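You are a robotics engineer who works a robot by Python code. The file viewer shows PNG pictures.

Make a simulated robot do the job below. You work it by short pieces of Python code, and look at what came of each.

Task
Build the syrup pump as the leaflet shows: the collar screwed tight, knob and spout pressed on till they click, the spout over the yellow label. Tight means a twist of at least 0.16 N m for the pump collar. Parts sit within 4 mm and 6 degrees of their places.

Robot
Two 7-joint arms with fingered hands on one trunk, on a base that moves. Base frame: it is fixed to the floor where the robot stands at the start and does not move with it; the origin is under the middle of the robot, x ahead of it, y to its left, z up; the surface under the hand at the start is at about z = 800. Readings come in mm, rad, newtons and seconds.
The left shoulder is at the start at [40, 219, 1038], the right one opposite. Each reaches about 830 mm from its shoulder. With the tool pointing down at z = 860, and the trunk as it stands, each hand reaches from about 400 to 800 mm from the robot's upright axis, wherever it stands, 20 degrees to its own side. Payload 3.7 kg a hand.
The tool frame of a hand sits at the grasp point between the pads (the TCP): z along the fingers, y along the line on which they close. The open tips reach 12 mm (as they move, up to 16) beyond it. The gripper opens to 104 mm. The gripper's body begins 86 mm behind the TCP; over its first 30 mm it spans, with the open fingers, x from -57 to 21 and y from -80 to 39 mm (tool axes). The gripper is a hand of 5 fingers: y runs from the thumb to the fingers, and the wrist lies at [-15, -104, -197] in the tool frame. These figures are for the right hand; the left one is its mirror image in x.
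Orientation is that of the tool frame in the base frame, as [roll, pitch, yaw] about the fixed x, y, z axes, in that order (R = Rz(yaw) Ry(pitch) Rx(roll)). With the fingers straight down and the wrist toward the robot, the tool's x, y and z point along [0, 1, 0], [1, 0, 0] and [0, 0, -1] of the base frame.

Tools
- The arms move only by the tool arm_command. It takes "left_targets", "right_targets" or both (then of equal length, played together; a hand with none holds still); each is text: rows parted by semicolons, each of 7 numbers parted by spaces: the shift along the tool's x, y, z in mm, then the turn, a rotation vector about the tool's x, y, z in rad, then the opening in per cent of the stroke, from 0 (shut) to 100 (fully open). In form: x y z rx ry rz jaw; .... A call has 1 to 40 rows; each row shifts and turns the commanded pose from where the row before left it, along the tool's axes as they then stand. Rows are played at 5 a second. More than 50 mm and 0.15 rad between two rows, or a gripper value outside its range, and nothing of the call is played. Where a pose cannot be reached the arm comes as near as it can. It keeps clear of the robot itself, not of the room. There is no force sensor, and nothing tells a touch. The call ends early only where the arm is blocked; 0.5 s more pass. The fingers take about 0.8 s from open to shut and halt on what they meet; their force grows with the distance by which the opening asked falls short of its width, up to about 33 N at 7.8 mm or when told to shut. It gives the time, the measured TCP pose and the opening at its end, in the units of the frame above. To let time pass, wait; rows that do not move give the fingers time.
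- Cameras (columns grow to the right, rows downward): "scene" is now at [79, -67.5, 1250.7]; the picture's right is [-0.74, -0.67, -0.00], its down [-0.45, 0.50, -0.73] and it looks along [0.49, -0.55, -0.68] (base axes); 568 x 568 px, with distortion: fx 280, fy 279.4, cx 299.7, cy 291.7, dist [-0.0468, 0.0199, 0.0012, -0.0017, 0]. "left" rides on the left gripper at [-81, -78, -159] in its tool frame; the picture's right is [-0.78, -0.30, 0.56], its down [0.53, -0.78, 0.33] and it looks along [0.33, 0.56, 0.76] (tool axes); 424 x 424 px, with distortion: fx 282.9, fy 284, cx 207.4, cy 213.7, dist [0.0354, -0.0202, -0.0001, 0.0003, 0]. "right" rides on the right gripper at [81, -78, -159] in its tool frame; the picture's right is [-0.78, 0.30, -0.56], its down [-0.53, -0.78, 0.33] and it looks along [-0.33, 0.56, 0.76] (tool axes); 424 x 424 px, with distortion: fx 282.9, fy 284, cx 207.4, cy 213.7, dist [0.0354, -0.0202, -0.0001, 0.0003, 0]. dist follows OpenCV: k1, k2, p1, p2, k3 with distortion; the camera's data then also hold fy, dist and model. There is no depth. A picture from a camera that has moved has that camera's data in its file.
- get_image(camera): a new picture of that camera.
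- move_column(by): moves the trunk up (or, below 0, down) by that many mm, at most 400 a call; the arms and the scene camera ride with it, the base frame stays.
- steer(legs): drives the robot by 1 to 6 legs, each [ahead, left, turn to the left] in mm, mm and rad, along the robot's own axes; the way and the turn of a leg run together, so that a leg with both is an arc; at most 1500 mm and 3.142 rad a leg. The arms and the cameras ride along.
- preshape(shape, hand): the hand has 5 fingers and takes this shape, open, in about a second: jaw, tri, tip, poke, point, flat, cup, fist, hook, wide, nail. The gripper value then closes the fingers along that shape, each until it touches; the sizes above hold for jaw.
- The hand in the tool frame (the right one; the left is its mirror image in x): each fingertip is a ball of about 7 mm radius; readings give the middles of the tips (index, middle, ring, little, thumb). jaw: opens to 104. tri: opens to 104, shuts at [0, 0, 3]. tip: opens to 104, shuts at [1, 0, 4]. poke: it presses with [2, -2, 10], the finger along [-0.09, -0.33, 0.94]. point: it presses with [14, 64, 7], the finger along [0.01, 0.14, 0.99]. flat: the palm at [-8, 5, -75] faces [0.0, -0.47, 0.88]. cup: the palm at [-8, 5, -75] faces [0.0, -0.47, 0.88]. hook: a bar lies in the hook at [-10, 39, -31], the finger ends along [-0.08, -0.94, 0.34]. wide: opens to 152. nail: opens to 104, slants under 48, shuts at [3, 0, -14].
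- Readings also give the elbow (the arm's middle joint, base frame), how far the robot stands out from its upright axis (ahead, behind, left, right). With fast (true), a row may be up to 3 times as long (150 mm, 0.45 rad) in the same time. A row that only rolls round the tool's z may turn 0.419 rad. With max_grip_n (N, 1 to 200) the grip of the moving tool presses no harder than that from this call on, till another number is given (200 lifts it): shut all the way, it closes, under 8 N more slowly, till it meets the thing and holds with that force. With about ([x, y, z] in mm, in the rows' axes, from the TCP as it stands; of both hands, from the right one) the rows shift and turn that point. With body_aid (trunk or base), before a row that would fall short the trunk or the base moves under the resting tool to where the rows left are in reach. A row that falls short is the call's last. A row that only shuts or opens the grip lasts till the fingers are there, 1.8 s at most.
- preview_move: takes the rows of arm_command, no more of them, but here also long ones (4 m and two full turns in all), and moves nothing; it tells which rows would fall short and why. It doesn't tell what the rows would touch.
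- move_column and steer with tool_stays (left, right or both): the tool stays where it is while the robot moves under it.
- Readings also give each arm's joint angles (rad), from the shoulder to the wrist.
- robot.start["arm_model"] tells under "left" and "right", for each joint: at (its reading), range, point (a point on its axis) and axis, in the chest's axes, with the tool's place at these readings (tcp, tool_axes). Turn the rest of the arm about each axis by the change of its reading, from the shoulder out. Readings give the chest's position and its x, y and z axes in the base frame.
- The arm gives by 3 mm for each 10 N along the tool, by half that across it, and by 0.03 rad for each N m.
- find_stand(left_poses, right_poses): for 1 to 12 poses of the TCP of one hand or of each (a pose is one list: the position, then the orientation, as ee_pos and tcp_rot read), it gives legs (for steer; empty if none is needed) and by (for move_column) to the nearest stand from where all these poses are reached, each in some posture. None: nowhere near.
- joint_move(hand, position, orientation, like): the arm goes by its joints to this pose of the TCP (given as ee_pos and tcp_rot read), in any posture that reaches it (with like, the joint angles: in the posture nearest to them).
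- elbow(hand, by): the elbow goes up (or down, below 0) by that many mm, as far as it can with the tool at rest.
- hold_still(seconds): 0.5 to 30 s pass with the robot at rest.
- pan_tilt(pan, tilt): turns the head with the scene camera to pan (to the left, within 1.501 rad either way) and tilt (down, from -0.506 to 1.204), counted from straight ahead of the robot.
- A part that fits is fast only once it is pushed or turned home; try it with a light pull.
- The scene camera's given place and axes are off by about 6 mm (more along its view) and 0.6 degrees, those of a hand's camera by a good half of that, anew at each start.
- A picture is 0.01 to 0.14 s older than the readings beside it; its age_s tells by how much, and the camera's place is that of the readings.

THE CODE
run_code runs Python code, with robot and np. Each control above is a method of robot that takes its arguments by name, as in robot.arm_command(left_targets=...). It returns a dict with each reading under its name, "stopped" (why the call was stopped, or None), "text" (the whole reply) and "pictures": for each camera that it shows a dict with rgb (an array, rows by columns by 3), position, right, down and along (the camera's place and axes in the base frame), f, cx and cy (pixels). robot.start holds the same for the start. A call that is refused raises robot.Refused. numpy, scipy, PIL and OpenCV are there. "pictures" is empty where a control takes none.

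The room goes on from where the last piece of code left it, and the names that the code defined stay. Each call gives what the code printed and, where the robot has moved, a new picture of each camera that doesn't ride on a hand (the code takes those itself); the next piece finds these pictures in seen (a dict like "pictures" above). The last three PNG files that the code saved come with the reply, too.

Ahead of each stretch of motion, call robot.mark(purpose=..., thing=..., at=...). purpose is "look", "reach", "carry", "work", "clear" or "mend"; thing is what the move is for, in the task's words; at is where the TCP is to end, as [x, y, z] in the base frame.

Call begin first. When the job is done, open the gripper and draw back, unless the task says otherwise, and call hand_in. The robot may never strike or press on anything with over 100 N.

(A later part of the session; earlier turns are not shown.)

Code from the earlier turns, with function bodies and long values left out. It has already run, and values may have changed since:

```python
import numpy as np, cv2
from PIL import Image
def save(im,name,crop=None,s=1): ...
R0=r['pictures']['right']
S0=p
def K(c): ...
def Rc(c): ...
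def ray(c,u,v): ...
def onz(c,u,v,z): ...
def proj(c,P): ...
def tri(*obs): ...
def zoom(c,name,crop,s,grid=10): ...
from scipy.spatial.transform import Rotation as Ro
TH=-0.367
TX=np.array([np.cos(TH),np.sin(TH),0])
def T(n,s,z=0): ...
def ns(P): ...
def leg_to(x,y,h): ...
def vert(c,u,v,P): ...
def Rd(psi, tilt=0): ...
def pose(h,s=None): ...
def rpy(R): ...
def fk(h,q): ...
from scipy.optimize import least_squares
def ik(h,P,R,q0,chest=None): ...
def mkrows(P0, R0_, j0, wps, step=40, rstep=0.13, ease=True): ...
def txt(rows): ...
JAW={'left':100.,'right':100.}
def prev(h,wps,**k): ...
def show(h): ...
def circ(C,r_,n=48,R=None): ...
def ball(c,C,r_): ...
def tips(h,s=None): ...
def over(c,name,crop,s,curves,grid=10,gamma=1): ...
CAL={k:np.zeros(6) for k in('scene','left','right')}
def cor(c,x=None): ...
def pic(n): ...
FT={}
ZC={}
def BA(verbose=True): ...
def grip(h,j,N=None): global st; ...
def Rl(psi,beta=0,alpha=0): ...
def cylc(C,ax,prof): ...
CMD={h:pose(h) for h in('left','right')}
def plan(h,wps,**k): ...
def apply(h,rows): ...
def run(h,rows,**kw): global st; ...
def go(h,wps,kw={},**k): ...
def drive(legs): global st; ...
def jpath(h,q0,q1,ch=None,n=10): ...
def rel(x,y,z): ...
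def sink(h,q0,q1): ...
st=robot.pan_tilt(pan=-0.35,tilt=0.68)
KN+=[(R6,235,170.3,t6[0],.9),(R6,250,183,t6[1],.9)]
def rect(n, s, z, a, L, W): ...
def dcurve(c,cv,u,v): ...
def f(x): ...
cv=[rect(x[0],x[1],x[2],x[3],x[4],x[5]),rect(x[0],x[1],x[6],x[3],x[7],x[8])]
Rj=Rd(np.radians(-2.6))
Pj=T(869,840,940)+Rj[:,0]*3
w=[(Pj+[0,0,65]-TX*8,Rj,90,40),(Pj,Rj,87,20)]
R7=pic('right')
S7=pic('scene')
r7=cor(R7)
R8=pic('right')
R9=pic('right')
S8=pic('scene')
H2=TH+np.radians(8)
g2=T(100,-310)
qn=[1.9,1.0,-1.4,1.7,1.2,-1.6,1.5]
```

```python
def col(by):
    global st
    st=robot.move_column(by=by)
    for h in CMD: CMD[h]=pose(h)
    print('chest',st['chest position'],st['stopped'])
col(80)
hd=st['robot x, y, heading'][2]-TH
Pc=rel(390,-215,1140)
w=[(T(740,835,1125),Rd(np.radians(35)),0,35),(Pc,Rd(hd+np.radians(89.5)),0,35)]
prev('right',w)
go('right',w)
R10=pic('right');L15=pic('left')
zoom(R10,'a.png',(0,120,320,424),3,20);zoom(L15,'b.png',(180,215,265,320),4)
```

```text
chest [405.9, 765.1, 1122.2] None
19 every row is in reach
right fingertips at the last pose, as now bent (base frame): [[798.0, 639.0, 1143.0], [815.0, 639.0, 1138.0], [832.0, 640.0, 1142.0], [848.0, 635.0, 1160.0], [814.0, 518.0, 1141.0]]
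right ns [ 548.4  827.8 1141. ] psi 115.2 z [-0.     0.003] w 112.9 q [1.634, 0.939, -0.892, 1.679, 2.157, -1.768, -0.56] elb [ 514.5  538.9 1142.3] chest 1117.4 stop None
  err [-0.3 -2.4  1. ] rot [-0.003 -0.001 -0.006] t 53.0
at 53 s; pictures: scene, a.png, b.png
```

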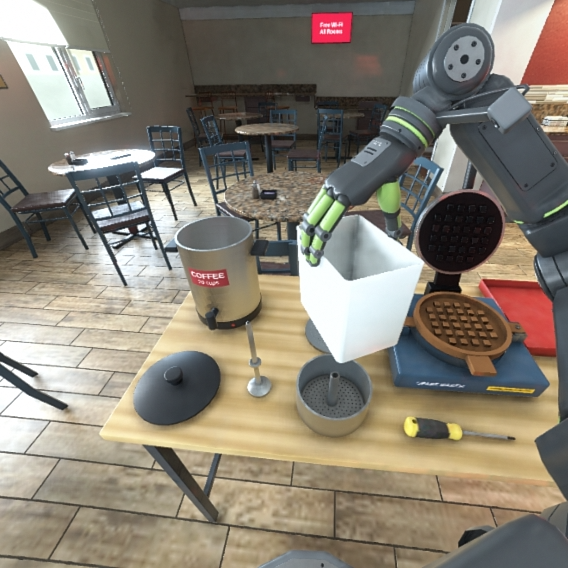

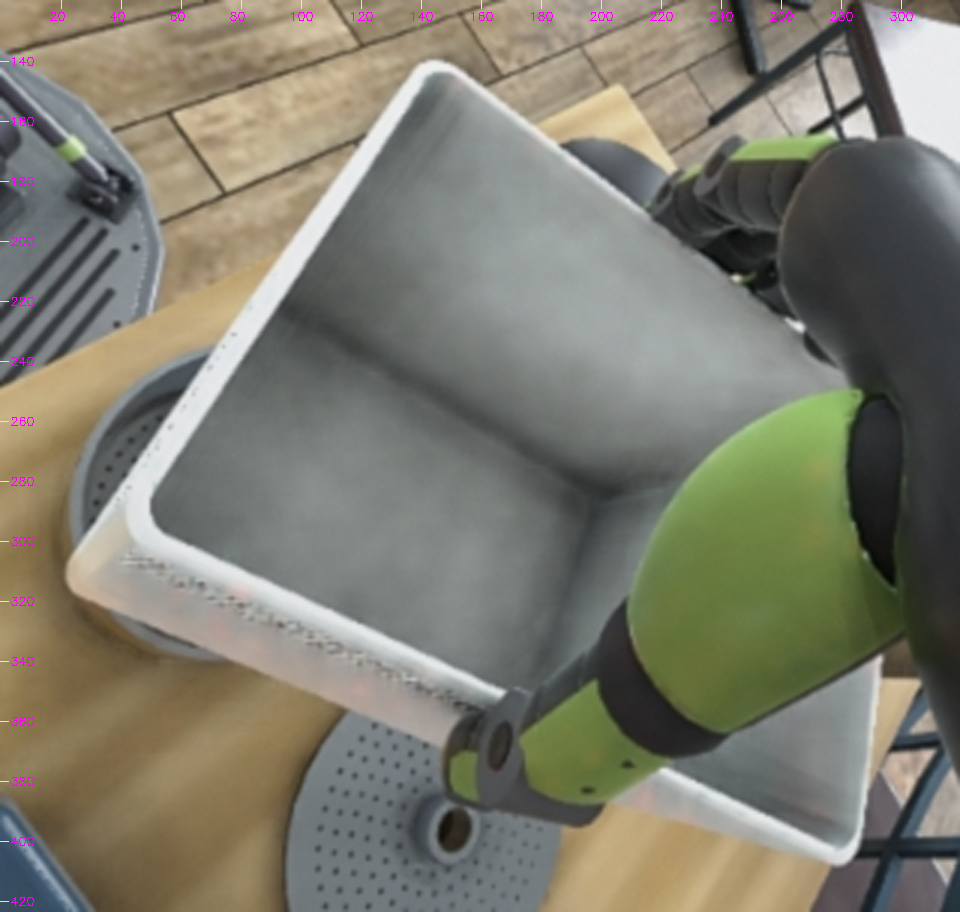

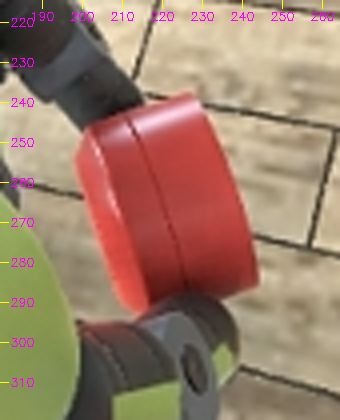

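```python
g1=T(70,400);l1=leg_to(g1[0],g1[1],H2)
_st=st;st=dict(st);st['robot x, y, heading']=[g1[0],g1[1],H2];l2=leg_to(g2[0],g2[1],H2);st=_st
print(l1,l2)
drive([l1,l2])
S9=pic('scene');R11=pic('right');L16=pic('left')
zoom(S9,'a.png',(160,170,460,470),4,20);zoom(R11,'b.png',(0,0,424,424),2.5,20);zoom(L16,'c.png',(0,0,424,424),2,50)
```

```text
[-163.90193453073863, -432.98040518681995, -0.3023736598404536] [-69.10485961939932, -707.2655218353168, 0.0]
left ns [ 455.    36.3 1137.5] psi 18.5 z [ 0.085 -0.235] w 30.3 q [2.114, 1.347, -1.4, 2.075, 1.618, -1.555, 1.026] elb [ 139.3  217.  1167.1] chest 1118.9 stop None
right ns [ 512.4 -480.  1142. ] psi 97.7 z [-0.001  0.003] w 113.0 q [1.634, 0.937, -0.894, 1.676, 2.155, -1.766, -0.56] elb [ 397.3 -746.5 1143.5] chest 1118.9 stop None
robot [  95. -320.    0.] 7.792226013779195 None [457.0, 370.0, 593.0, 542.0]
at 60 s; pictures: scene, a.png, b.png, c.png
```

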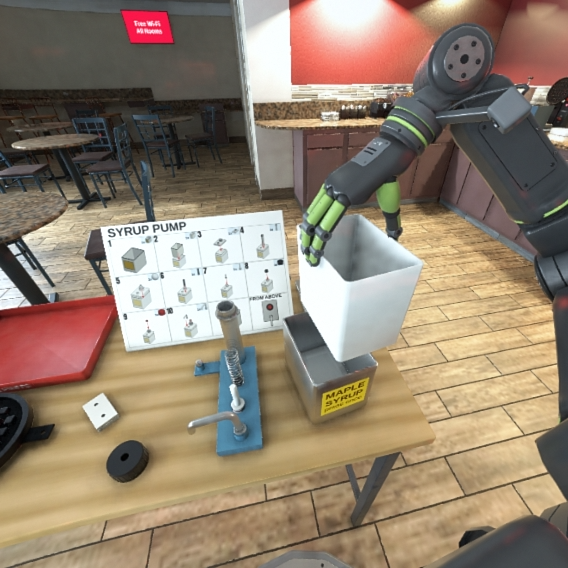

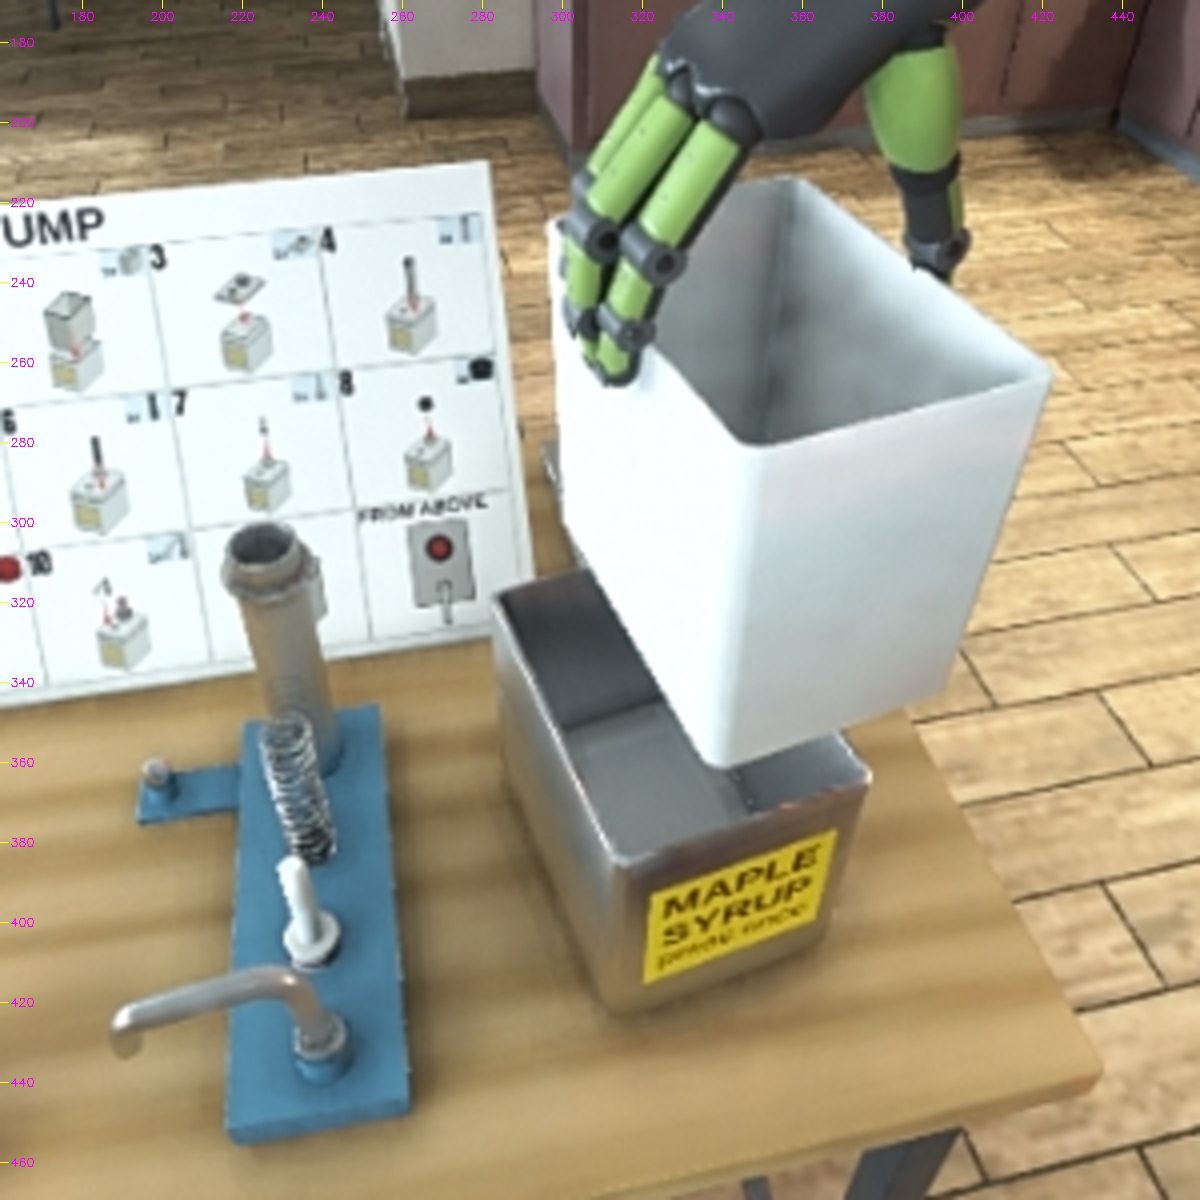

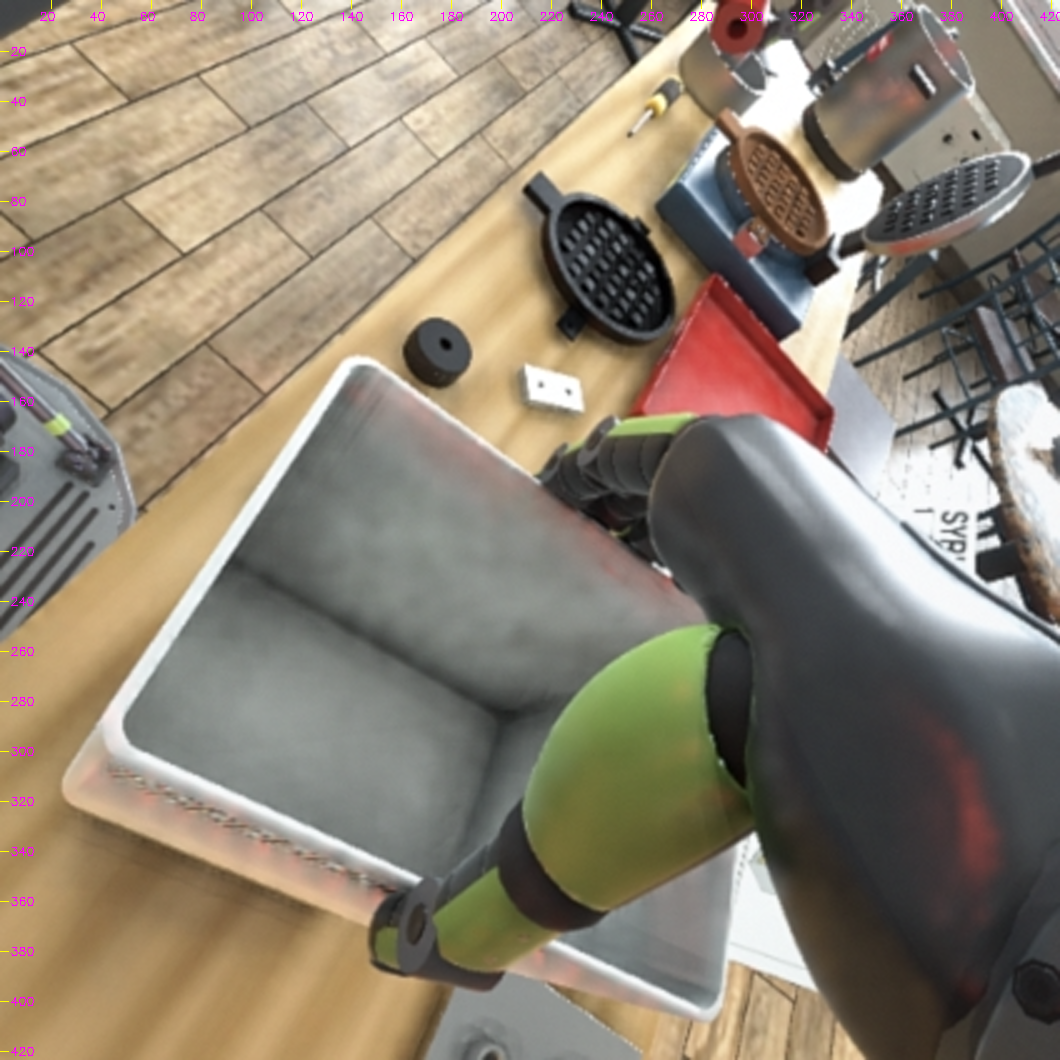

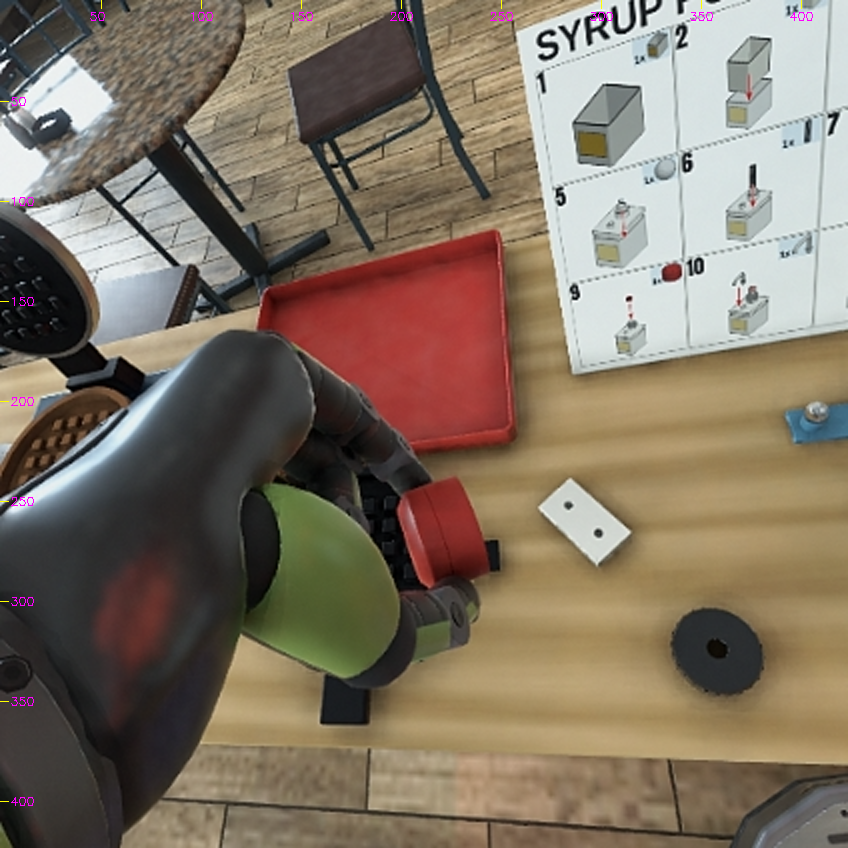

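```python
zoom(S9,'a.png',(275,290,395,430),9,10);zoom(S9,'b.png',(290,205,430,370),7,10)
zoom(S0,'c.png',(322,190,430,298),10,10)
```

```text
at 60 s; pictures: a.png, b.png, c.png
```

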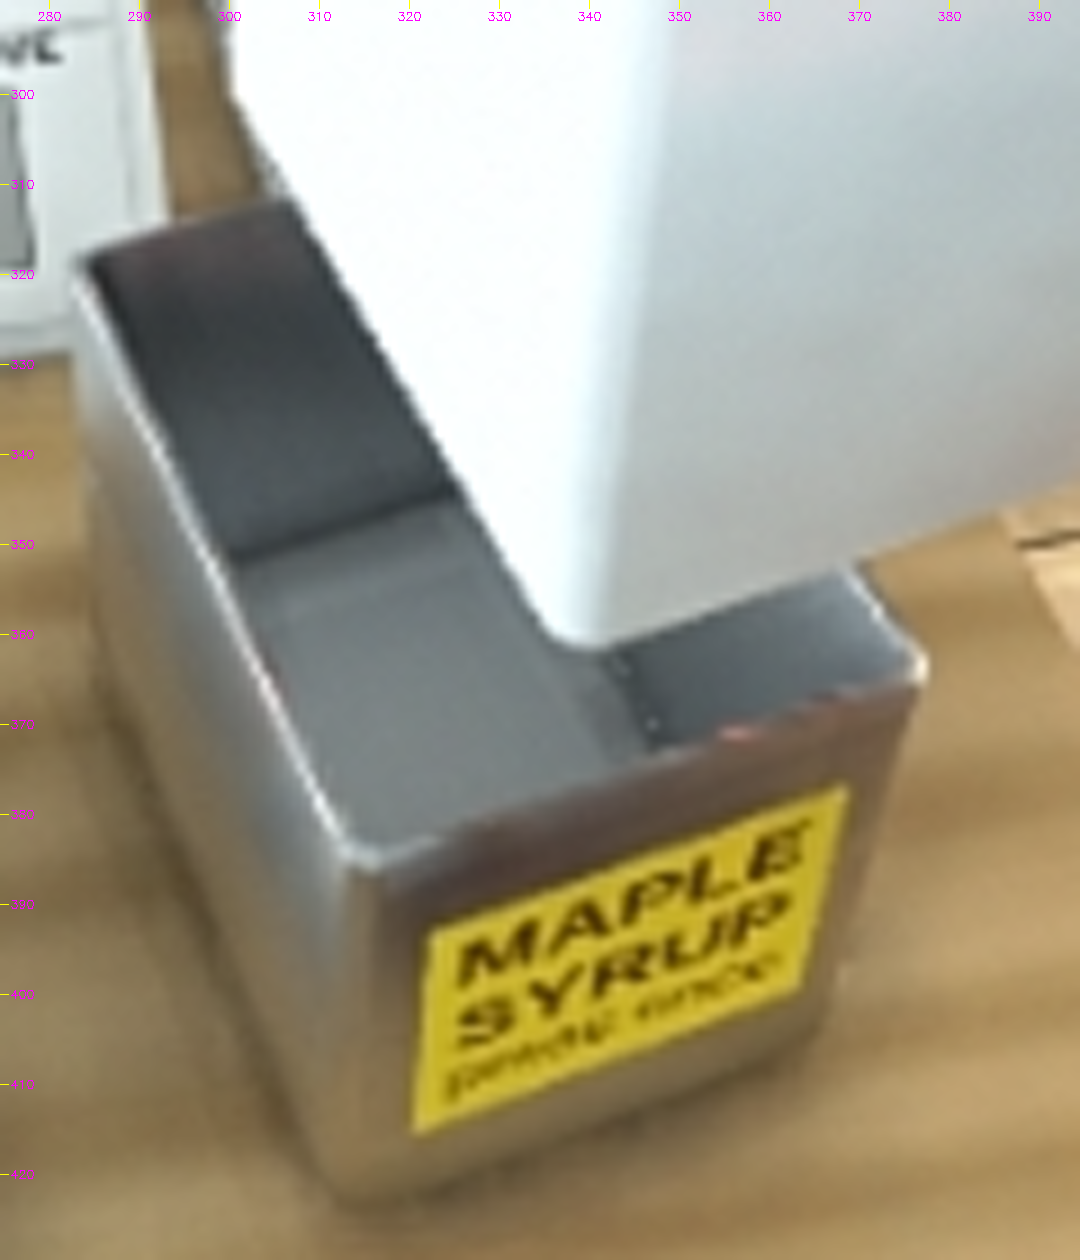

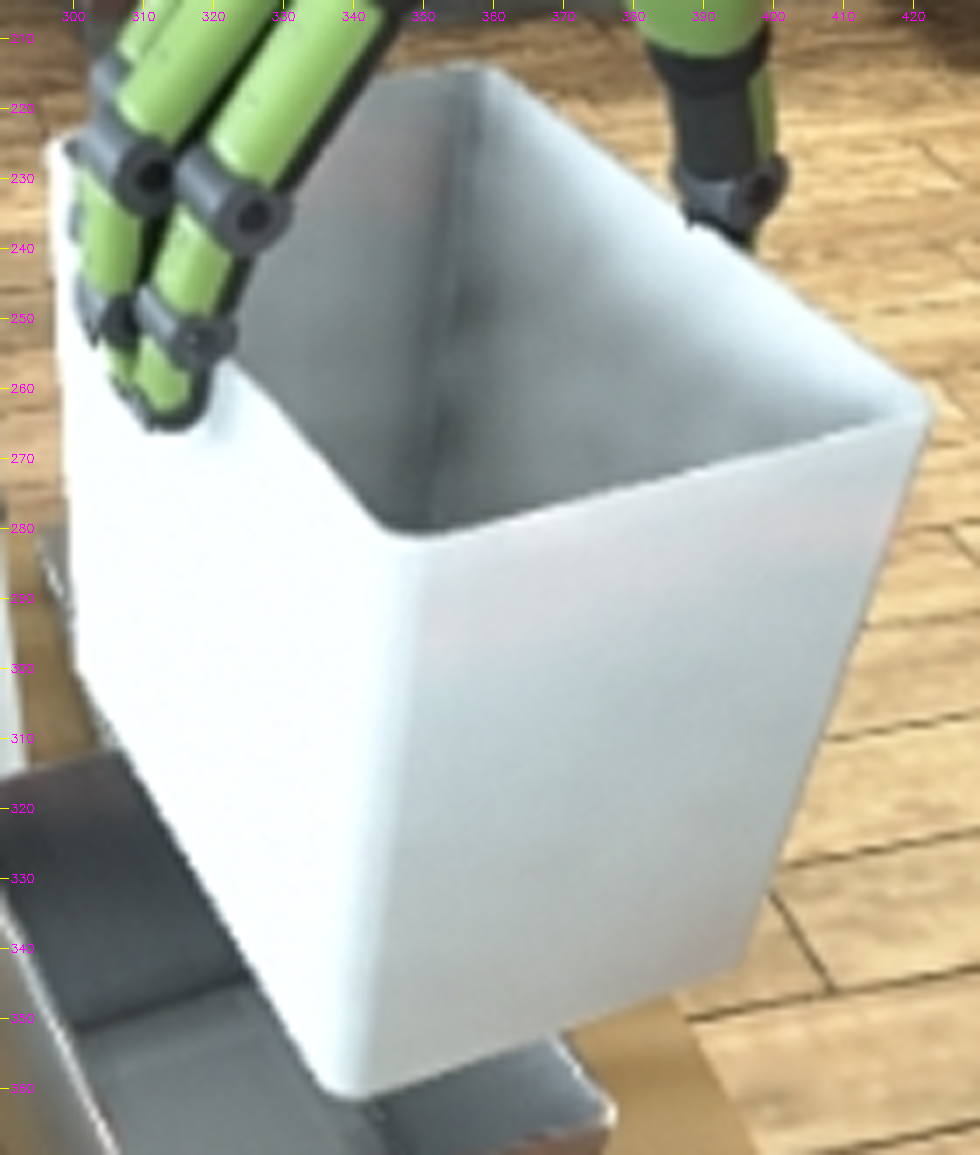

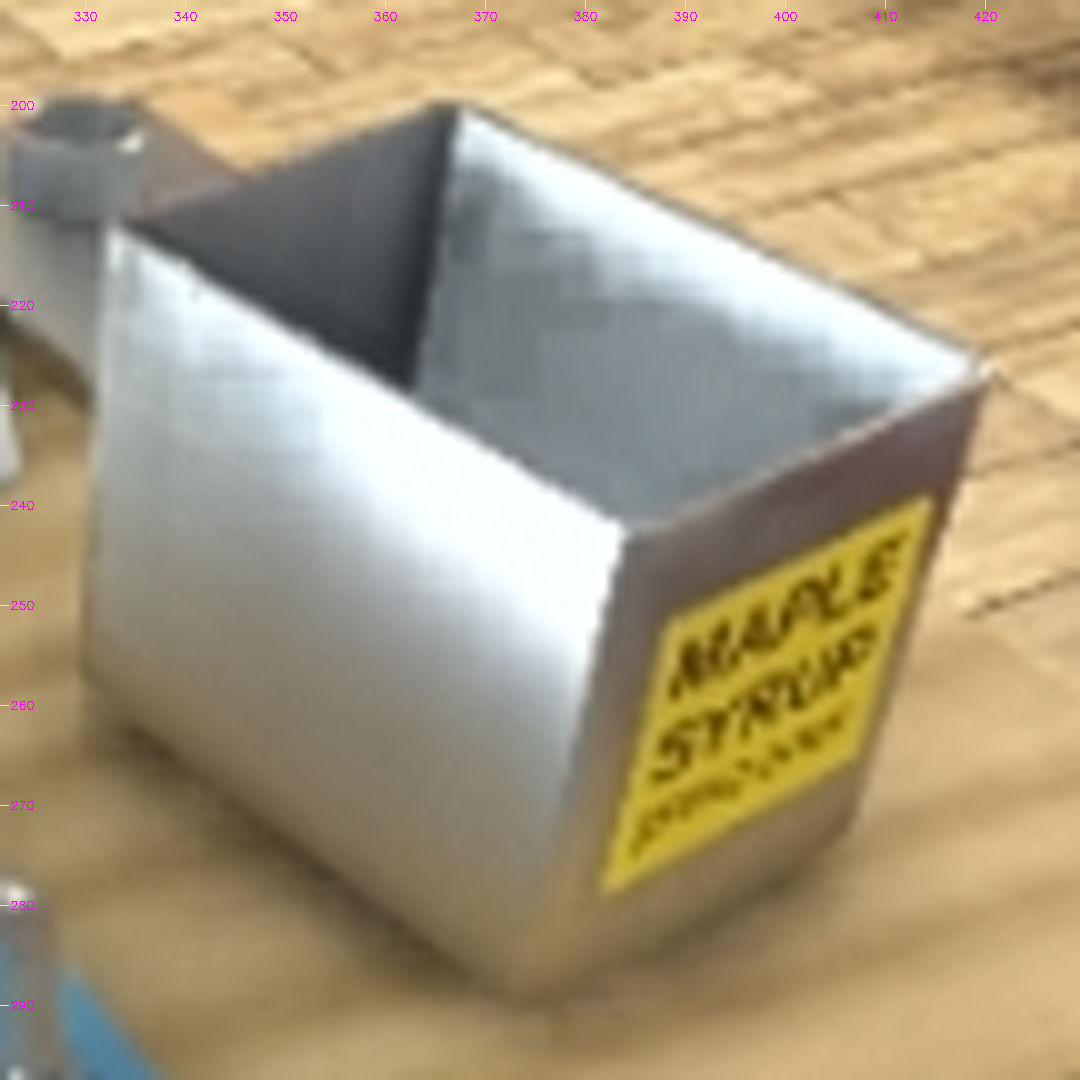

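```python
def tiles(name,items,r_=12,s=12,ncol=4):
    ts=[]
    for c,u,v in items:
        u,v=int(round(u)),int(round(v));im=np.pad(c['rgb'],((r_,r_),(r_,r_),(0,0)))[v:v+2*r_,u:u+2*r_]
        im=cv2.resize(im,None,fx=s,fy=s,interpolation=cv2.INTER_CUBIC).copy()
        for k_ in range(2*r_):
            if (u-r_+k_)%5==0: x=int((k_+.5)*s);cv2.line(im,(x,0),(x,7),(255,255,0),1);cv2.putText(im,str(u-r_+k_),(x-12,18),0,.38,(255,0,255),1)
            if (v-r_+k_)%5==0: y=int((k_+.5)*s);cv2.line(im,(0,y),(7,y),(255,255,0),1);cv2.putText(im,str(v-r_+k_),(8,y+4),0,.38,(255,0,255),1)
        ts.append(np.pad(im,((2,2),(2,2),(0,0))))
    while len(ts)%ncol: ts.append(0*ts[0])
    Image.fromarray(np.vstack([np.hstack(ts[i:i+ncol]) for i in range(0,len(ts),ncol)])).save(name)
def blob(c,u,v,r_=4,mode='dark'):
    im=c['rgb'].astype(float)
    g_=-im.mean(2) if mode=='dark' else (im.mean(2) if mode=='light' else im[...,0]-im[...,1])
    for _ in range(3):
        yy,xx=np.mgrid[int(v)-r_-1:int(v)+r_+3,int(u)-r_-1:int(u)+r_+3];m=(xx-u)**2+(yy-v)**2<=r_**2
        w=g_[yy,xx];t=np.median(w[m]);t=t+.3*(w[m].max()-t);w=np.clip(w-t,0,None)*m;u,v=(w*xx).sum()/w.sum(),(w*yy).sum()/w.sum()
    return round(u,2),round(v,2)
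items=[(S9,124,457),(S9,100,410),(S9,198,363),(S9,233,386),(L16,358,324),(L16,291,259),(L16,408,206),(L16,335,136),(R11,177,137),(R11,221,155),(S9,162,312),(S9,269,306),(S0,237,335),(S0,186,316),(S0,208,234),(S0,301,220)]
tiles('a.png',items)
zoom(S9,'b.png',(180,290,275,460),7,10)
```

```text
at 60 s; pictures: a.png, b.png
```

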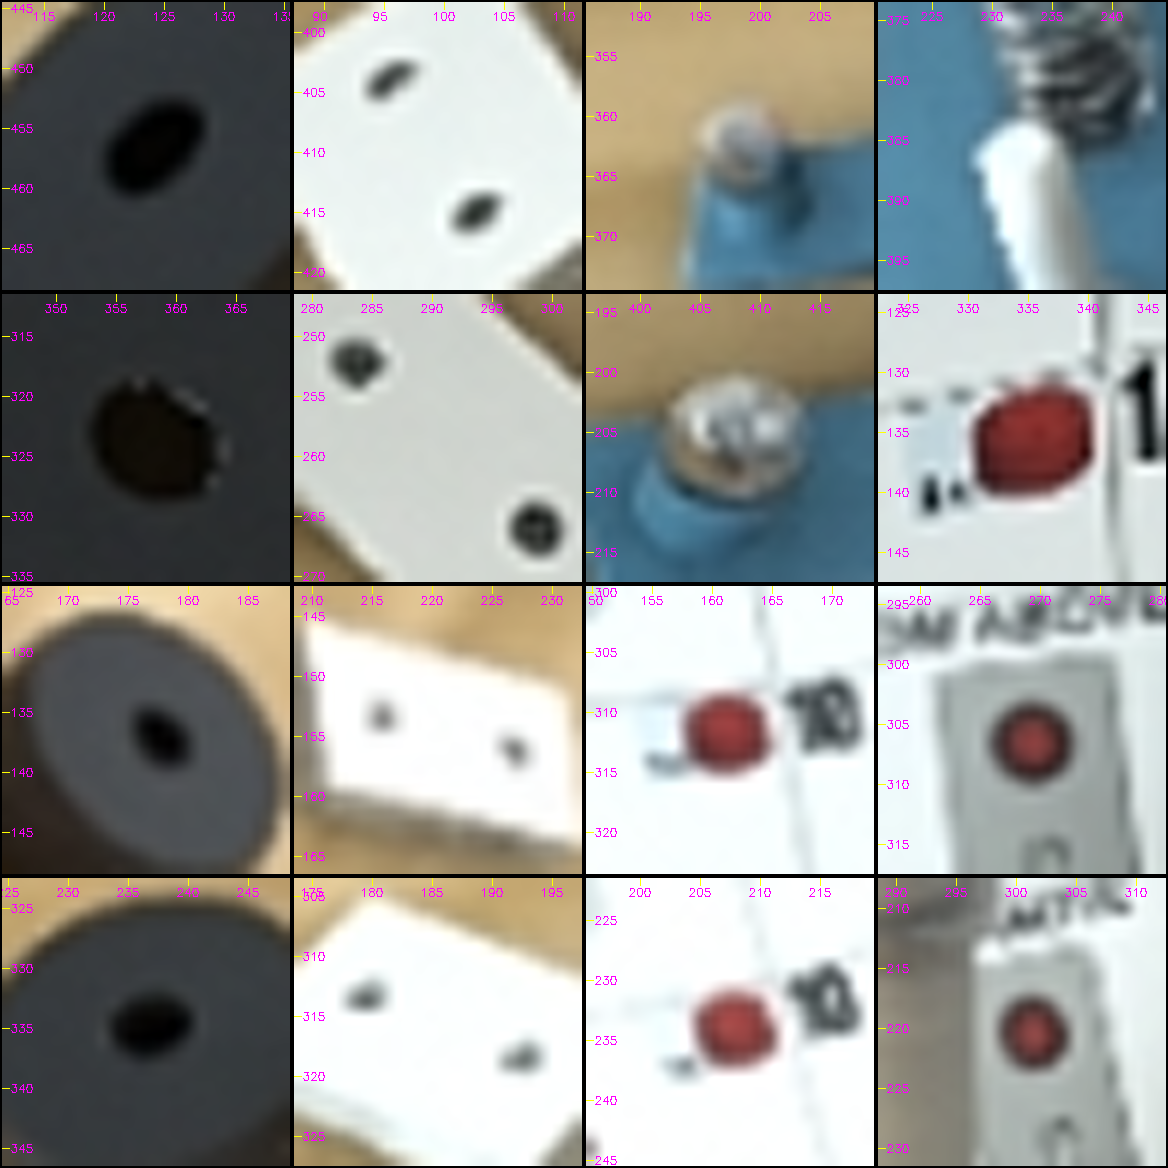

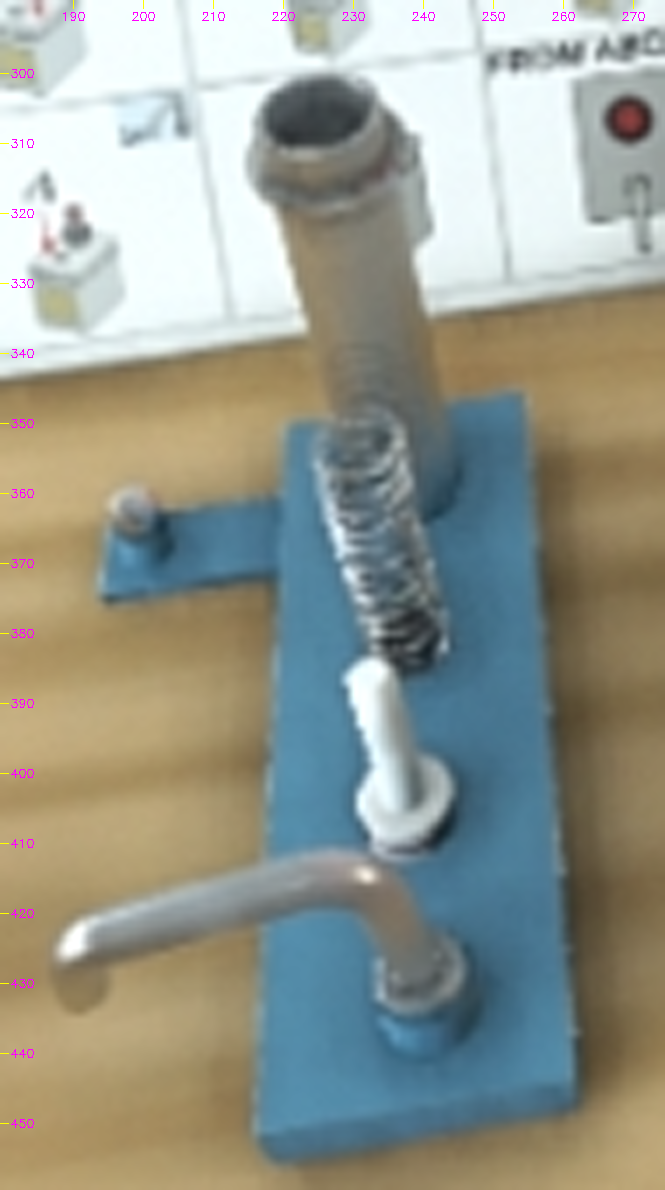

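```python
FT['collar']=[(S9,124.2,456.6,.3),(L16,358.2,324,.3),(R11,177.7,137.2,.3),(S0,237,334.8,.3)]
FT['wh1']=[(S9,95.6,403.9,.3),(L16,283.8,252.2,.3),(R11,226.9,156.2,.3),(S0,179.5,313.3,.3)]
FT['wh2']=[(S9,102.7,415,.3),(L16,298.7,266,.3),(R11,215.9,153.5,.3),(S0,192.4,318.4,.3)]
FT['ball']=[(S0,259.2,268.5,.5),(R0,97.5,183,.5),(S9,198.3,362.3,.4),(L16,408.1,205.4,.4)]
FT['ic9']=[(S9,161.2,311.7,.3),(L16,335.5,135.7,.3),(S0,207.9,234,.3),(R0,*blob(R0,132,106,6,'red'),.3)]
FT['fa']=[(S9,269.3,306.6,.3),(S0,301.4,220.4,.3),(R0,202.9,219.8,.3)]
FT['pl']+=[(S9,232,386.3,.5)]
FT['cyl']+=[(S9,224.9,305.4,.5)]
FT['lab1']=[(S9,322.1,393.2,.4),(S0,388,251.4,.4)]
FT['lab2']=[(S9,369,376.8,.4),(S0,414.8,239,.4)]
FT['lab3']=[(S9,363.2,399.5,.4),(S0,407,265.6,.4)]
FT['lab4']=[(S9,320.2,415.8,.4),(S0,381.3,279.3,.4)]
for n in('h1','h2','h3','rack','lfr','lfl'): FT.pop(n)
PO={}
def cor(c,x=None,y=None):
    x=CAL[c['cam']] if x is None else x
    y=PO.get(id(c),np.zeros(6)) if y is None else y
    M=Rc(c).T;u,s_,vt=np.linalg.svd(M);M=u@vt;x=x+y
    M2=M@Ro.from_rotvec(x[3:]/1000).as_matrix();d=dict(c)
    d.update(position=np.array(c['position'])+M@x[:3],right=M2[:,0],down=M2[:,1],along=M2[:,2]);return d
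from scipy.sparse import lil_matrix
def BA(verbose=True,only=None):
    names=list(FT);cams=['scene','left','right']
    pics={id(o_[0]):o_[0] for o_ in KN+[o_ for n in names for o_ in FT[n]]};ids=list(pics);npic=len(ids)
    x0=np.r_[np.concatenate([CAL[k] for k in cams]),np.concatenate([PO.get(i,np.zeros(6)) for i in ids]),np.concatenate([tri(*[(cor(c),u,v) for c,u,v,s_ in FT[n]])[0] for n in names])]
    sg=np.array([3.5,3.5,5,6,6,8]+[2.5,2.5,3,3.5,3.5,3.5]*2+[1,1,1,1.5,1.5,1.5]*npic);b=18+6*npic
    def f(x,rep=False):
        cal={k:x[6*i:6*i+6] for i,k in enumerate(cams)};out=[x[:b]/sg]
        cc={i:cor(pics[i],cal[pics[i]['cam']],x[18+6*j:24+6*j]) for j,i in enumerate(ids)};c0={}
        for c,u,v,P,s_ in KN:
            # a hand's own fingertips do not share its pose noise
            d=cor(c,cal[c['cam']],np.zeros(6)) if c['cam']!='scene' else cc[id(c)]
            e=proj(d,P)[0]-[u,v];out.append(e/s_)
            if rep and only is None: print('kn',c['cam'],e.round(1))
        for i,n in enumerate(names):
            P=x[b+3*i:b+3+3*i];es=[]
            for c,u,v,s_ in FT[n]:
                e=proj(cc[id(c)],P)[0]-[u,v];out.append(e/s_);es.append(e.round(1).tolist())
            if n in ZC: out.append([(P[2]-ZC[n])/2.])
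            if rep and (only is None or n in only): print(n,ns(P),es)
        return np.concatenate(out)
    s=least_squares(f,x0,loss='soft_l1',f_scale=2,max_nfev=15)
    for i,k in enumerate(cams): CAL[k]=s.x[6*i:6*i+6];print(k,CAL[k].round(1))
    for j,i in enumerate(ids): PO[i]=s.x[18+6*j:24+6*j]
    if verbose:f(s.x,True)
    return {n:s.x[b+3*i:b+3+3*i] for i,n in enumerate(names)}
PT=BA()
for nm,c in dict(S0=S0,R0=R0,S9=S9,L16=L16,R11=R11).items(): print(nm,PO[id(c)].round(1))
```

```text
scene [-0.   1.6 -3.4  2.   1.8 15.1]
left [-5.  -0.8 -3.5 -2.3  3.8  2.6]
right [ 2.7 -3.4  2.6 -0.7  3.9 -2.5]
kn left [-0.6 -0.4]
kn left [-0.7 -0.4]
kn left [-1.  -0.4]
kn scene [ 0.1 -0.3]
kn scene [-0.2  0.2]
kn right [-0.   0.6]
kn right [-0.3 -0.7]
kn right [-0.5  0.2]
kn left [1.2 0.7]
kn right [0.4 0. ]
kn right [ 0.6 -0. ]
knob [637.9 944.1 817.7] [[-0.0, -0.0], [0.1, 0.1]]
ball [ 630.2 -193.1  826.5] [[-0.1, -0.2], [0.4, -0.1], [-0.0, 0.2], [0.0, 0.2]]
cyl [ 624.  -279.9  983.6] [[0.3, -0.1], [0.1, -0.6], [0.3, 0.6]]
pl [ 508.8 -273.2  890.7] [[0.2, 0.3], [-0.1, -0.1], [-0.0, -0.3]]
scr [679.3 685.4 889.8] [[-0.0, -0.1], [0.1, 0.1], [-0.0, -0.1]]
stemtop [541.7 997.  998.8] [[-0.1, 0.1], [0.0, -0.0]]
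hub [720.6 832.5 827. ] [[0.1, -0.1], [-0.0, 0.1]]
led [ 698.2 1091.9  828. ] [[0.1, -0.1], [-0.0, 0.1]]
hub6 [715.5 831.1 828.8] [[-0.1, -0.0], [0.0, 0.1]]
scr6 [678.1 683.5 888.5] [[-0.4, 0.1], [0.2, 0.1]]
j6a [821.4 922.3 947.7] [[-0.2, -0.1], [0.0, 0.1]]
j6b [925.6 919.1 949.2] [[0.1, 0.0], [-0.0, -0.0]]
j6c [811.1 761.9 952.9] [[0.4, -0.1], [-0.2, -0.1]]
j6d [820.6 918.3 799.9] [[0.4, 0.1], [-0.1, -0.2]]
j6e [815.4 766.7 800.1] [[0.4, 0.1], [-0.1, -0.2]]
collar [454.  -78.3 827.5] [[-0.1, 0.0], [0.0, 0.1], [-0.1, 0.2], [-0.1, -0.1]]
wh1 [581.7  12.1 812.6] [[-0.0, 0.1], [-0.0, -0.1], [0.0, -0.1], [0.0, 0.0]]
wh2 [553.2  -9.7 812.4] [[0.1, -0.1], [0.0, 0.0], [0.2, -0.1], [-0.0, 0.2]]
ic9 [ 764.8 -109.8  878.1] [[-0.0, -0.1], [0.0, -0.1], [-0.2, -0.0], [-0.2, 0.2]]
fa [ 744.  -372.   858.1] [[0.0, 0.0], [-0.0, -0.0], [-0.0, 0.0]]
lab1 [ 445.1 -422.8  913.6] [[-0.1, -0.1], [0.1, 0.1]]
lab2 [ 457.8 -513.2  911.1] [[-0.0, -0.0], [0.0, 0.0]]
lab3 [ 457.4 -513.3  835.6] [[0.1, 0.1], [-0.1, -0.1]]
lab4 [ 445.3 -422.7  836.2] [[-0.0, -0.1], [0.1, 0.1]]
S0 [-0.1  0.5 -0.5 -0.5 -0.5  0.1]
R0 [-0.2 -0.6  0.3  0.  -0.1 -0.3]
S9 [-0.1  0.   0.3 -0.1  0.1  0.2]
L16 [ 0.9  0.2 -0.9 -0.1  1.4  0.1]
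R11 [ 0.4  0.3  0.  -0.3  0.8 -0. ]
at 60 s; pictures: none, as the robot has not moved
```

```python
def rrect(C,R,L,W,r_=5):
    pts=[]
    for k_,(i,j) in enumerate(((1,1),(-1,1),(-1,-1),(1,-1))):
        a=np.linspace(k_*np.pi/2,(k_+1)*np.pi/2,7);pts+=list(np.c_[i*(L/2-r_)+r_*np.cos(a),j*(W/2-r_)+r_*np.sin(a),0*a])
    pts.append(pts[0]);out=[]
    for a,b in zip(pts[:-1],pts[1:]): out+=list(np.linspace(a,b,8 if np.linalg.norm(a-b)>10 else 1,endpoint=False))
    out.append(pts[0]);return np.array(C)+np.array(out)@R.T
def Rz(a): return Ro.from_euler('z',TH+a).as_matrix()
s9,s0,r0=cor(S9),cor(S0),cor(R0)
def fh(x):
    mid=rrect(T(*x[:3]),Rz(x[3]),x[4],x[5]);out=rrect(T(*x[:3]),Rz(x[3]),x[4]+2,x[5]+2)
    o=[dcurve(s9,mid,*p_) for p_ in[(285.5,324),(299,351.5),(311,380.5),(356.5,371),(372,365.5),(371,356),(375.5,361.5)]]
    o+=[dcurve(s9,out,*p_) for p_ in[(290,316),(304,311.8)]]
    o+=[dcurve(s0,mid,*p_) for p_ in[(340,215.5),(375,237),(395,238.3),(412,230.2)]]+[dcurve(s0,out,*p_) for p_ in[(375,203),(410,220.5),(350,206),(362,200.8)]]
    o+=[dcurve(r0,mid,*p_) for p_ in[(175,278.5),(130,343),(201,385),(193.5,402),(135,376.5),(170,403.5),(200,266.5),(215,282)]]
    u=Rz(x[3])
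    o+=[((PT[n]-T(*x[:3]))@u[:,0]+x[4]/2+1.3)*.7 for n in('lab1','lab2','lab3','lab4')]
    o+=[(np.mean([PT[n] for n in('lab1','lab2','lab3','lab4')],0)-T(*x[:3]))@u[:,1]*.7]
    return np.array(o)
s_=least_squares(fh,[532,-457,939,.135,160,114]);HX=s_.x;print(HX.round(2),np.degrees(HX[3]),s_.fun.round(1))
hc=[rrect(T(*HX[:3]),Rz(HX[3]),HX[4],HX[5]),rrect(T(HX[0],HX[1],800),Rz(HX[3]),HX[4]+2,HX[5]+2)]
over(s9,'a.png',(275,290,395,430),8,hc);over(r0,'b.png',(80,240,240,424),6,hc)
zoom(R11,'c.png',(15,130,305,415),4,10)
```

```text
[ 5.3567e+02 -4.5601e+02  9.4006e+02  1.4000e-01  1.6827e+02  1.1682e+02] 7.779079431743227 [-0.1 -0.5  1.1 -0.7 -0.7 -0.4  0.1 -0.4  0.  -0.5  0.6 -0.1 -0.2  0.2
 -0.3 -0.7  0.2 -0.3 -0.  -0.2  0.3  1.3  0.2  0.6 -0.1  0.1  0.4  0.1
  0.3 -0.3]
at 60 s; pictures: a.png, b.png, c.png
```

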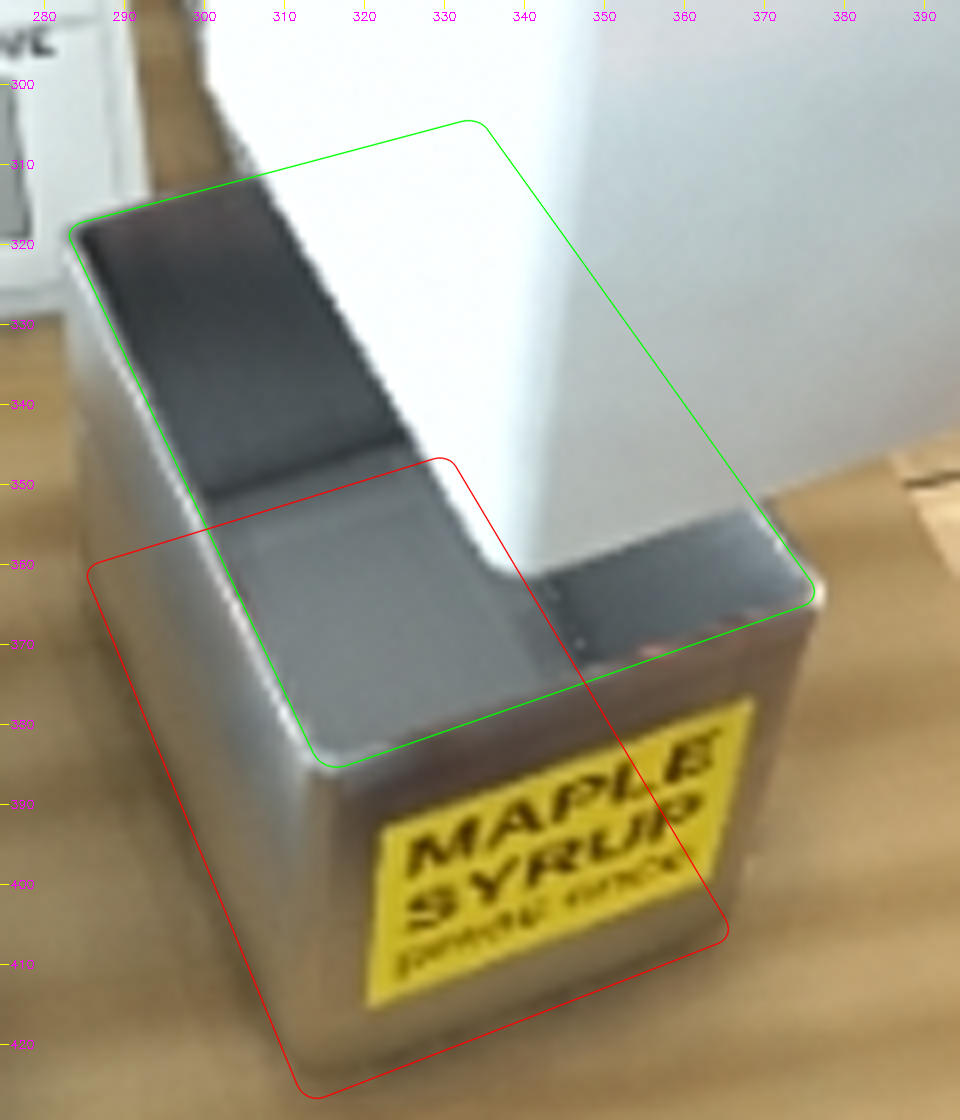

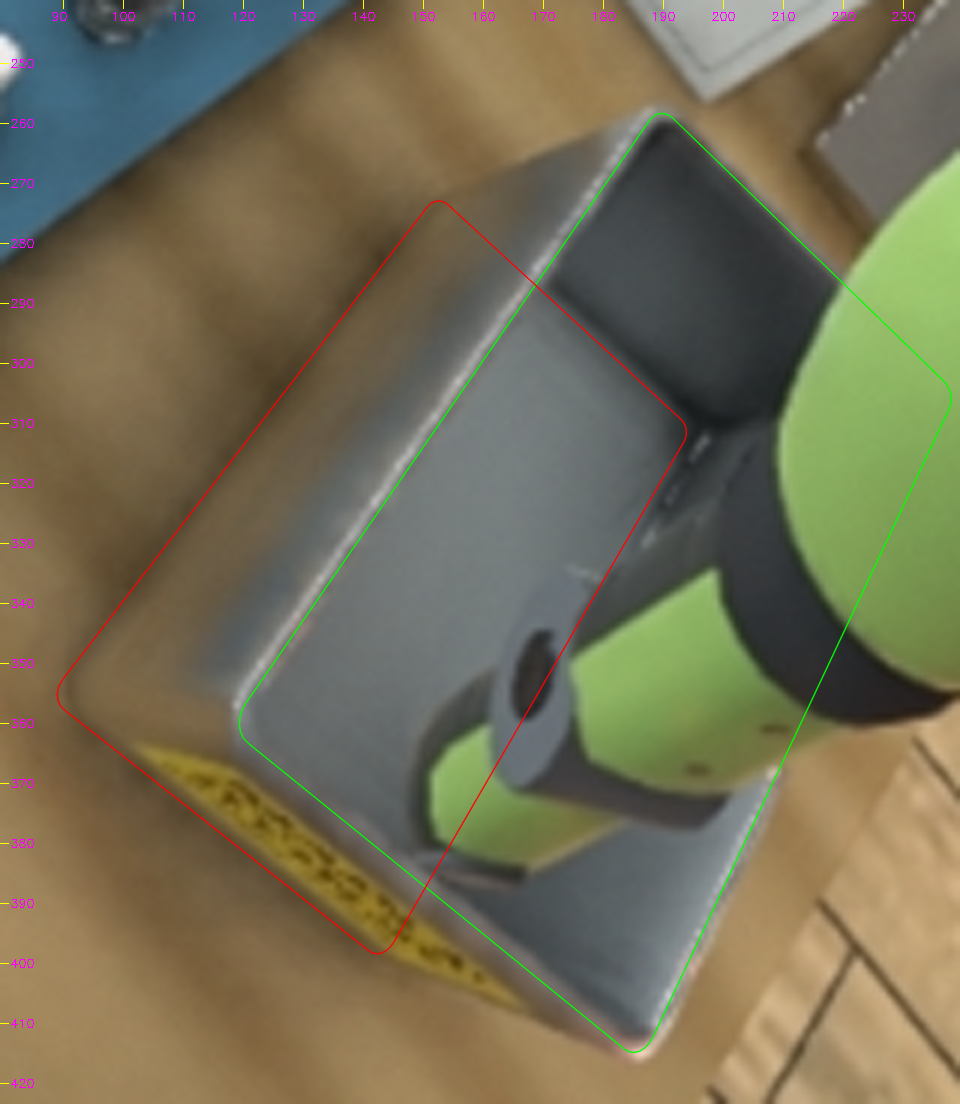

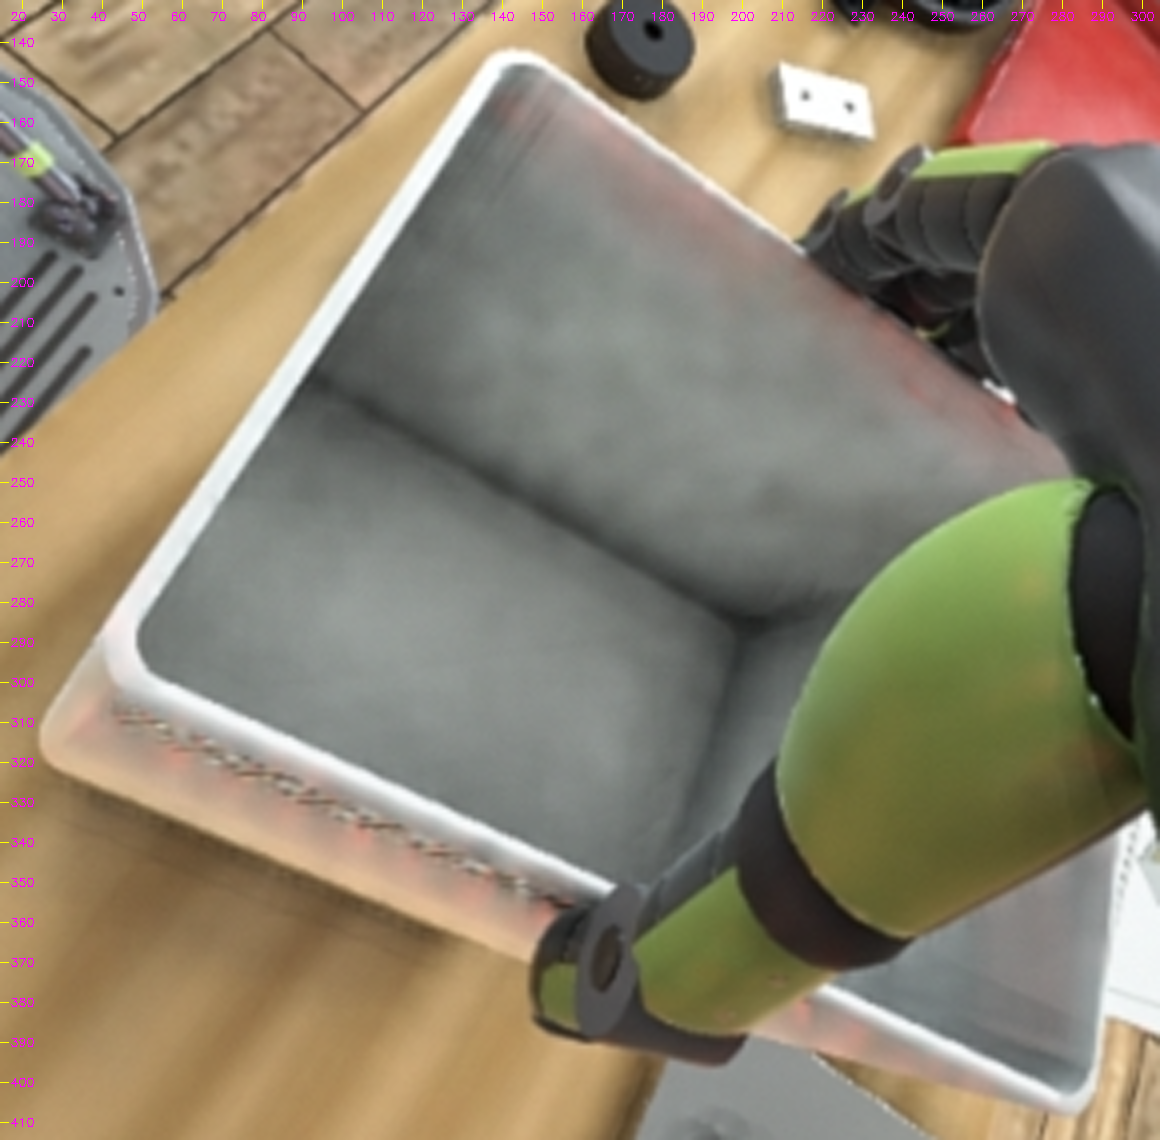

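```python
r11=cor(R11);Pt,Rt=pose('right')
def jarm(x):
    R=Rz(x[3])@Ro.from_rotvec([x[4],x[5],0]).as_matrix();C=T(*x[:3])
    return dict(top=rrect(C,R,x[6],x[7],7),inn=rrect(C,R,x[6]-2*x[11],x[7]-2*x[11],4),bot=rrect(C-R[:,2]*x[10],R,x[8],x[9],7)),C,R
def fj(x):
    m,C,R=jarm(x)
    o=[dcurve(r11,m['top'],*p_) for p_ in[(130,152),(100,196.5),(60,256.5),(160,149),(210,188),(255,222),(293,350),(289,390)]]
    o+=[dcurve(r11,m['inn'],*p_) for p_ in[(130,161.5),(100,206.5),(60,268),(70,306.5),(150,343),(230,379),(270,396.5)]]
    o+=[dcurve(r11,m['bot'],*p_) for p_ in[(50,330),(130,363),(27,305.5)]]
    o+=[dcurve(s9,m['top'],*p_) for p_ in[(347,214.8),(368,219.5),(380,229),(410,251.7),(421.5,262)]]
    o+=[dcurve(s9,m['inn'],*p_) for p_ in[(330,264),(342,277.3),(360,279.3),(400,268.7)]]
    o+=[dcurve(s9,m['bot'],*p_) for p_ in[(304,306.5),(330,352.5),(350,359.3),(388,345.7)]]
    o+=[(x[10]-149)/2,(x[6]-159)/3,(x[7]-108)/3,(x[8]-x[9]-x[6]+x[7])/1.5]
    return np.array(o)
s_=least_squares(fj,[515,-480,1153,.135,0,0,159,108,153,103,149,3]);x=s_.x;print(x.round(3),np.degrees(x[3:6]),s_.fun.round(1))
m,Cj,Rjar=jarm(x);JX=x
over(s9,'a.png',(290,205,430,370),7,list(m.values()));over(r11,'b.png',(15,130,305,415),4,list(m.values()))
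print('in hand',Rt.T@(Cj-Pt),'bottom',ns(Cj-Rjar[:,2]*x[10]))
```

```text
[ 5.170650e+02 -4.781050e+02  1.152868e+03  1.360000e-01 -8.000000e-03
 -3.000000e-03  1.615930e+02  1.115930e+02  1.565240e+02  1.066130e+02
  1.474200e+02  2.724000e+00] [ 7.76839635 -0.45932061 -0.17051927] [ 0.4  0.4 -0.1  1.8 -0.1 -1.  -0.   0.2 -0.2  0.2 -0.4  0.2  0.7  0.1
 -0.7  0.1  0.3  0.3  0.2  0.1 -0.3 -0.4 -1.6  0.2 -0.5  0.4 -0.1 -0.6
 -0.1 -0.1 -0.7 -0.8  0.9  1.2 -0.1]
in hand [ -4.90974252   1.30839543 -10.86842372] bottom [ 517.7 -479.2 1005.5]
at 60 s; pictures: a.png, b.png
```

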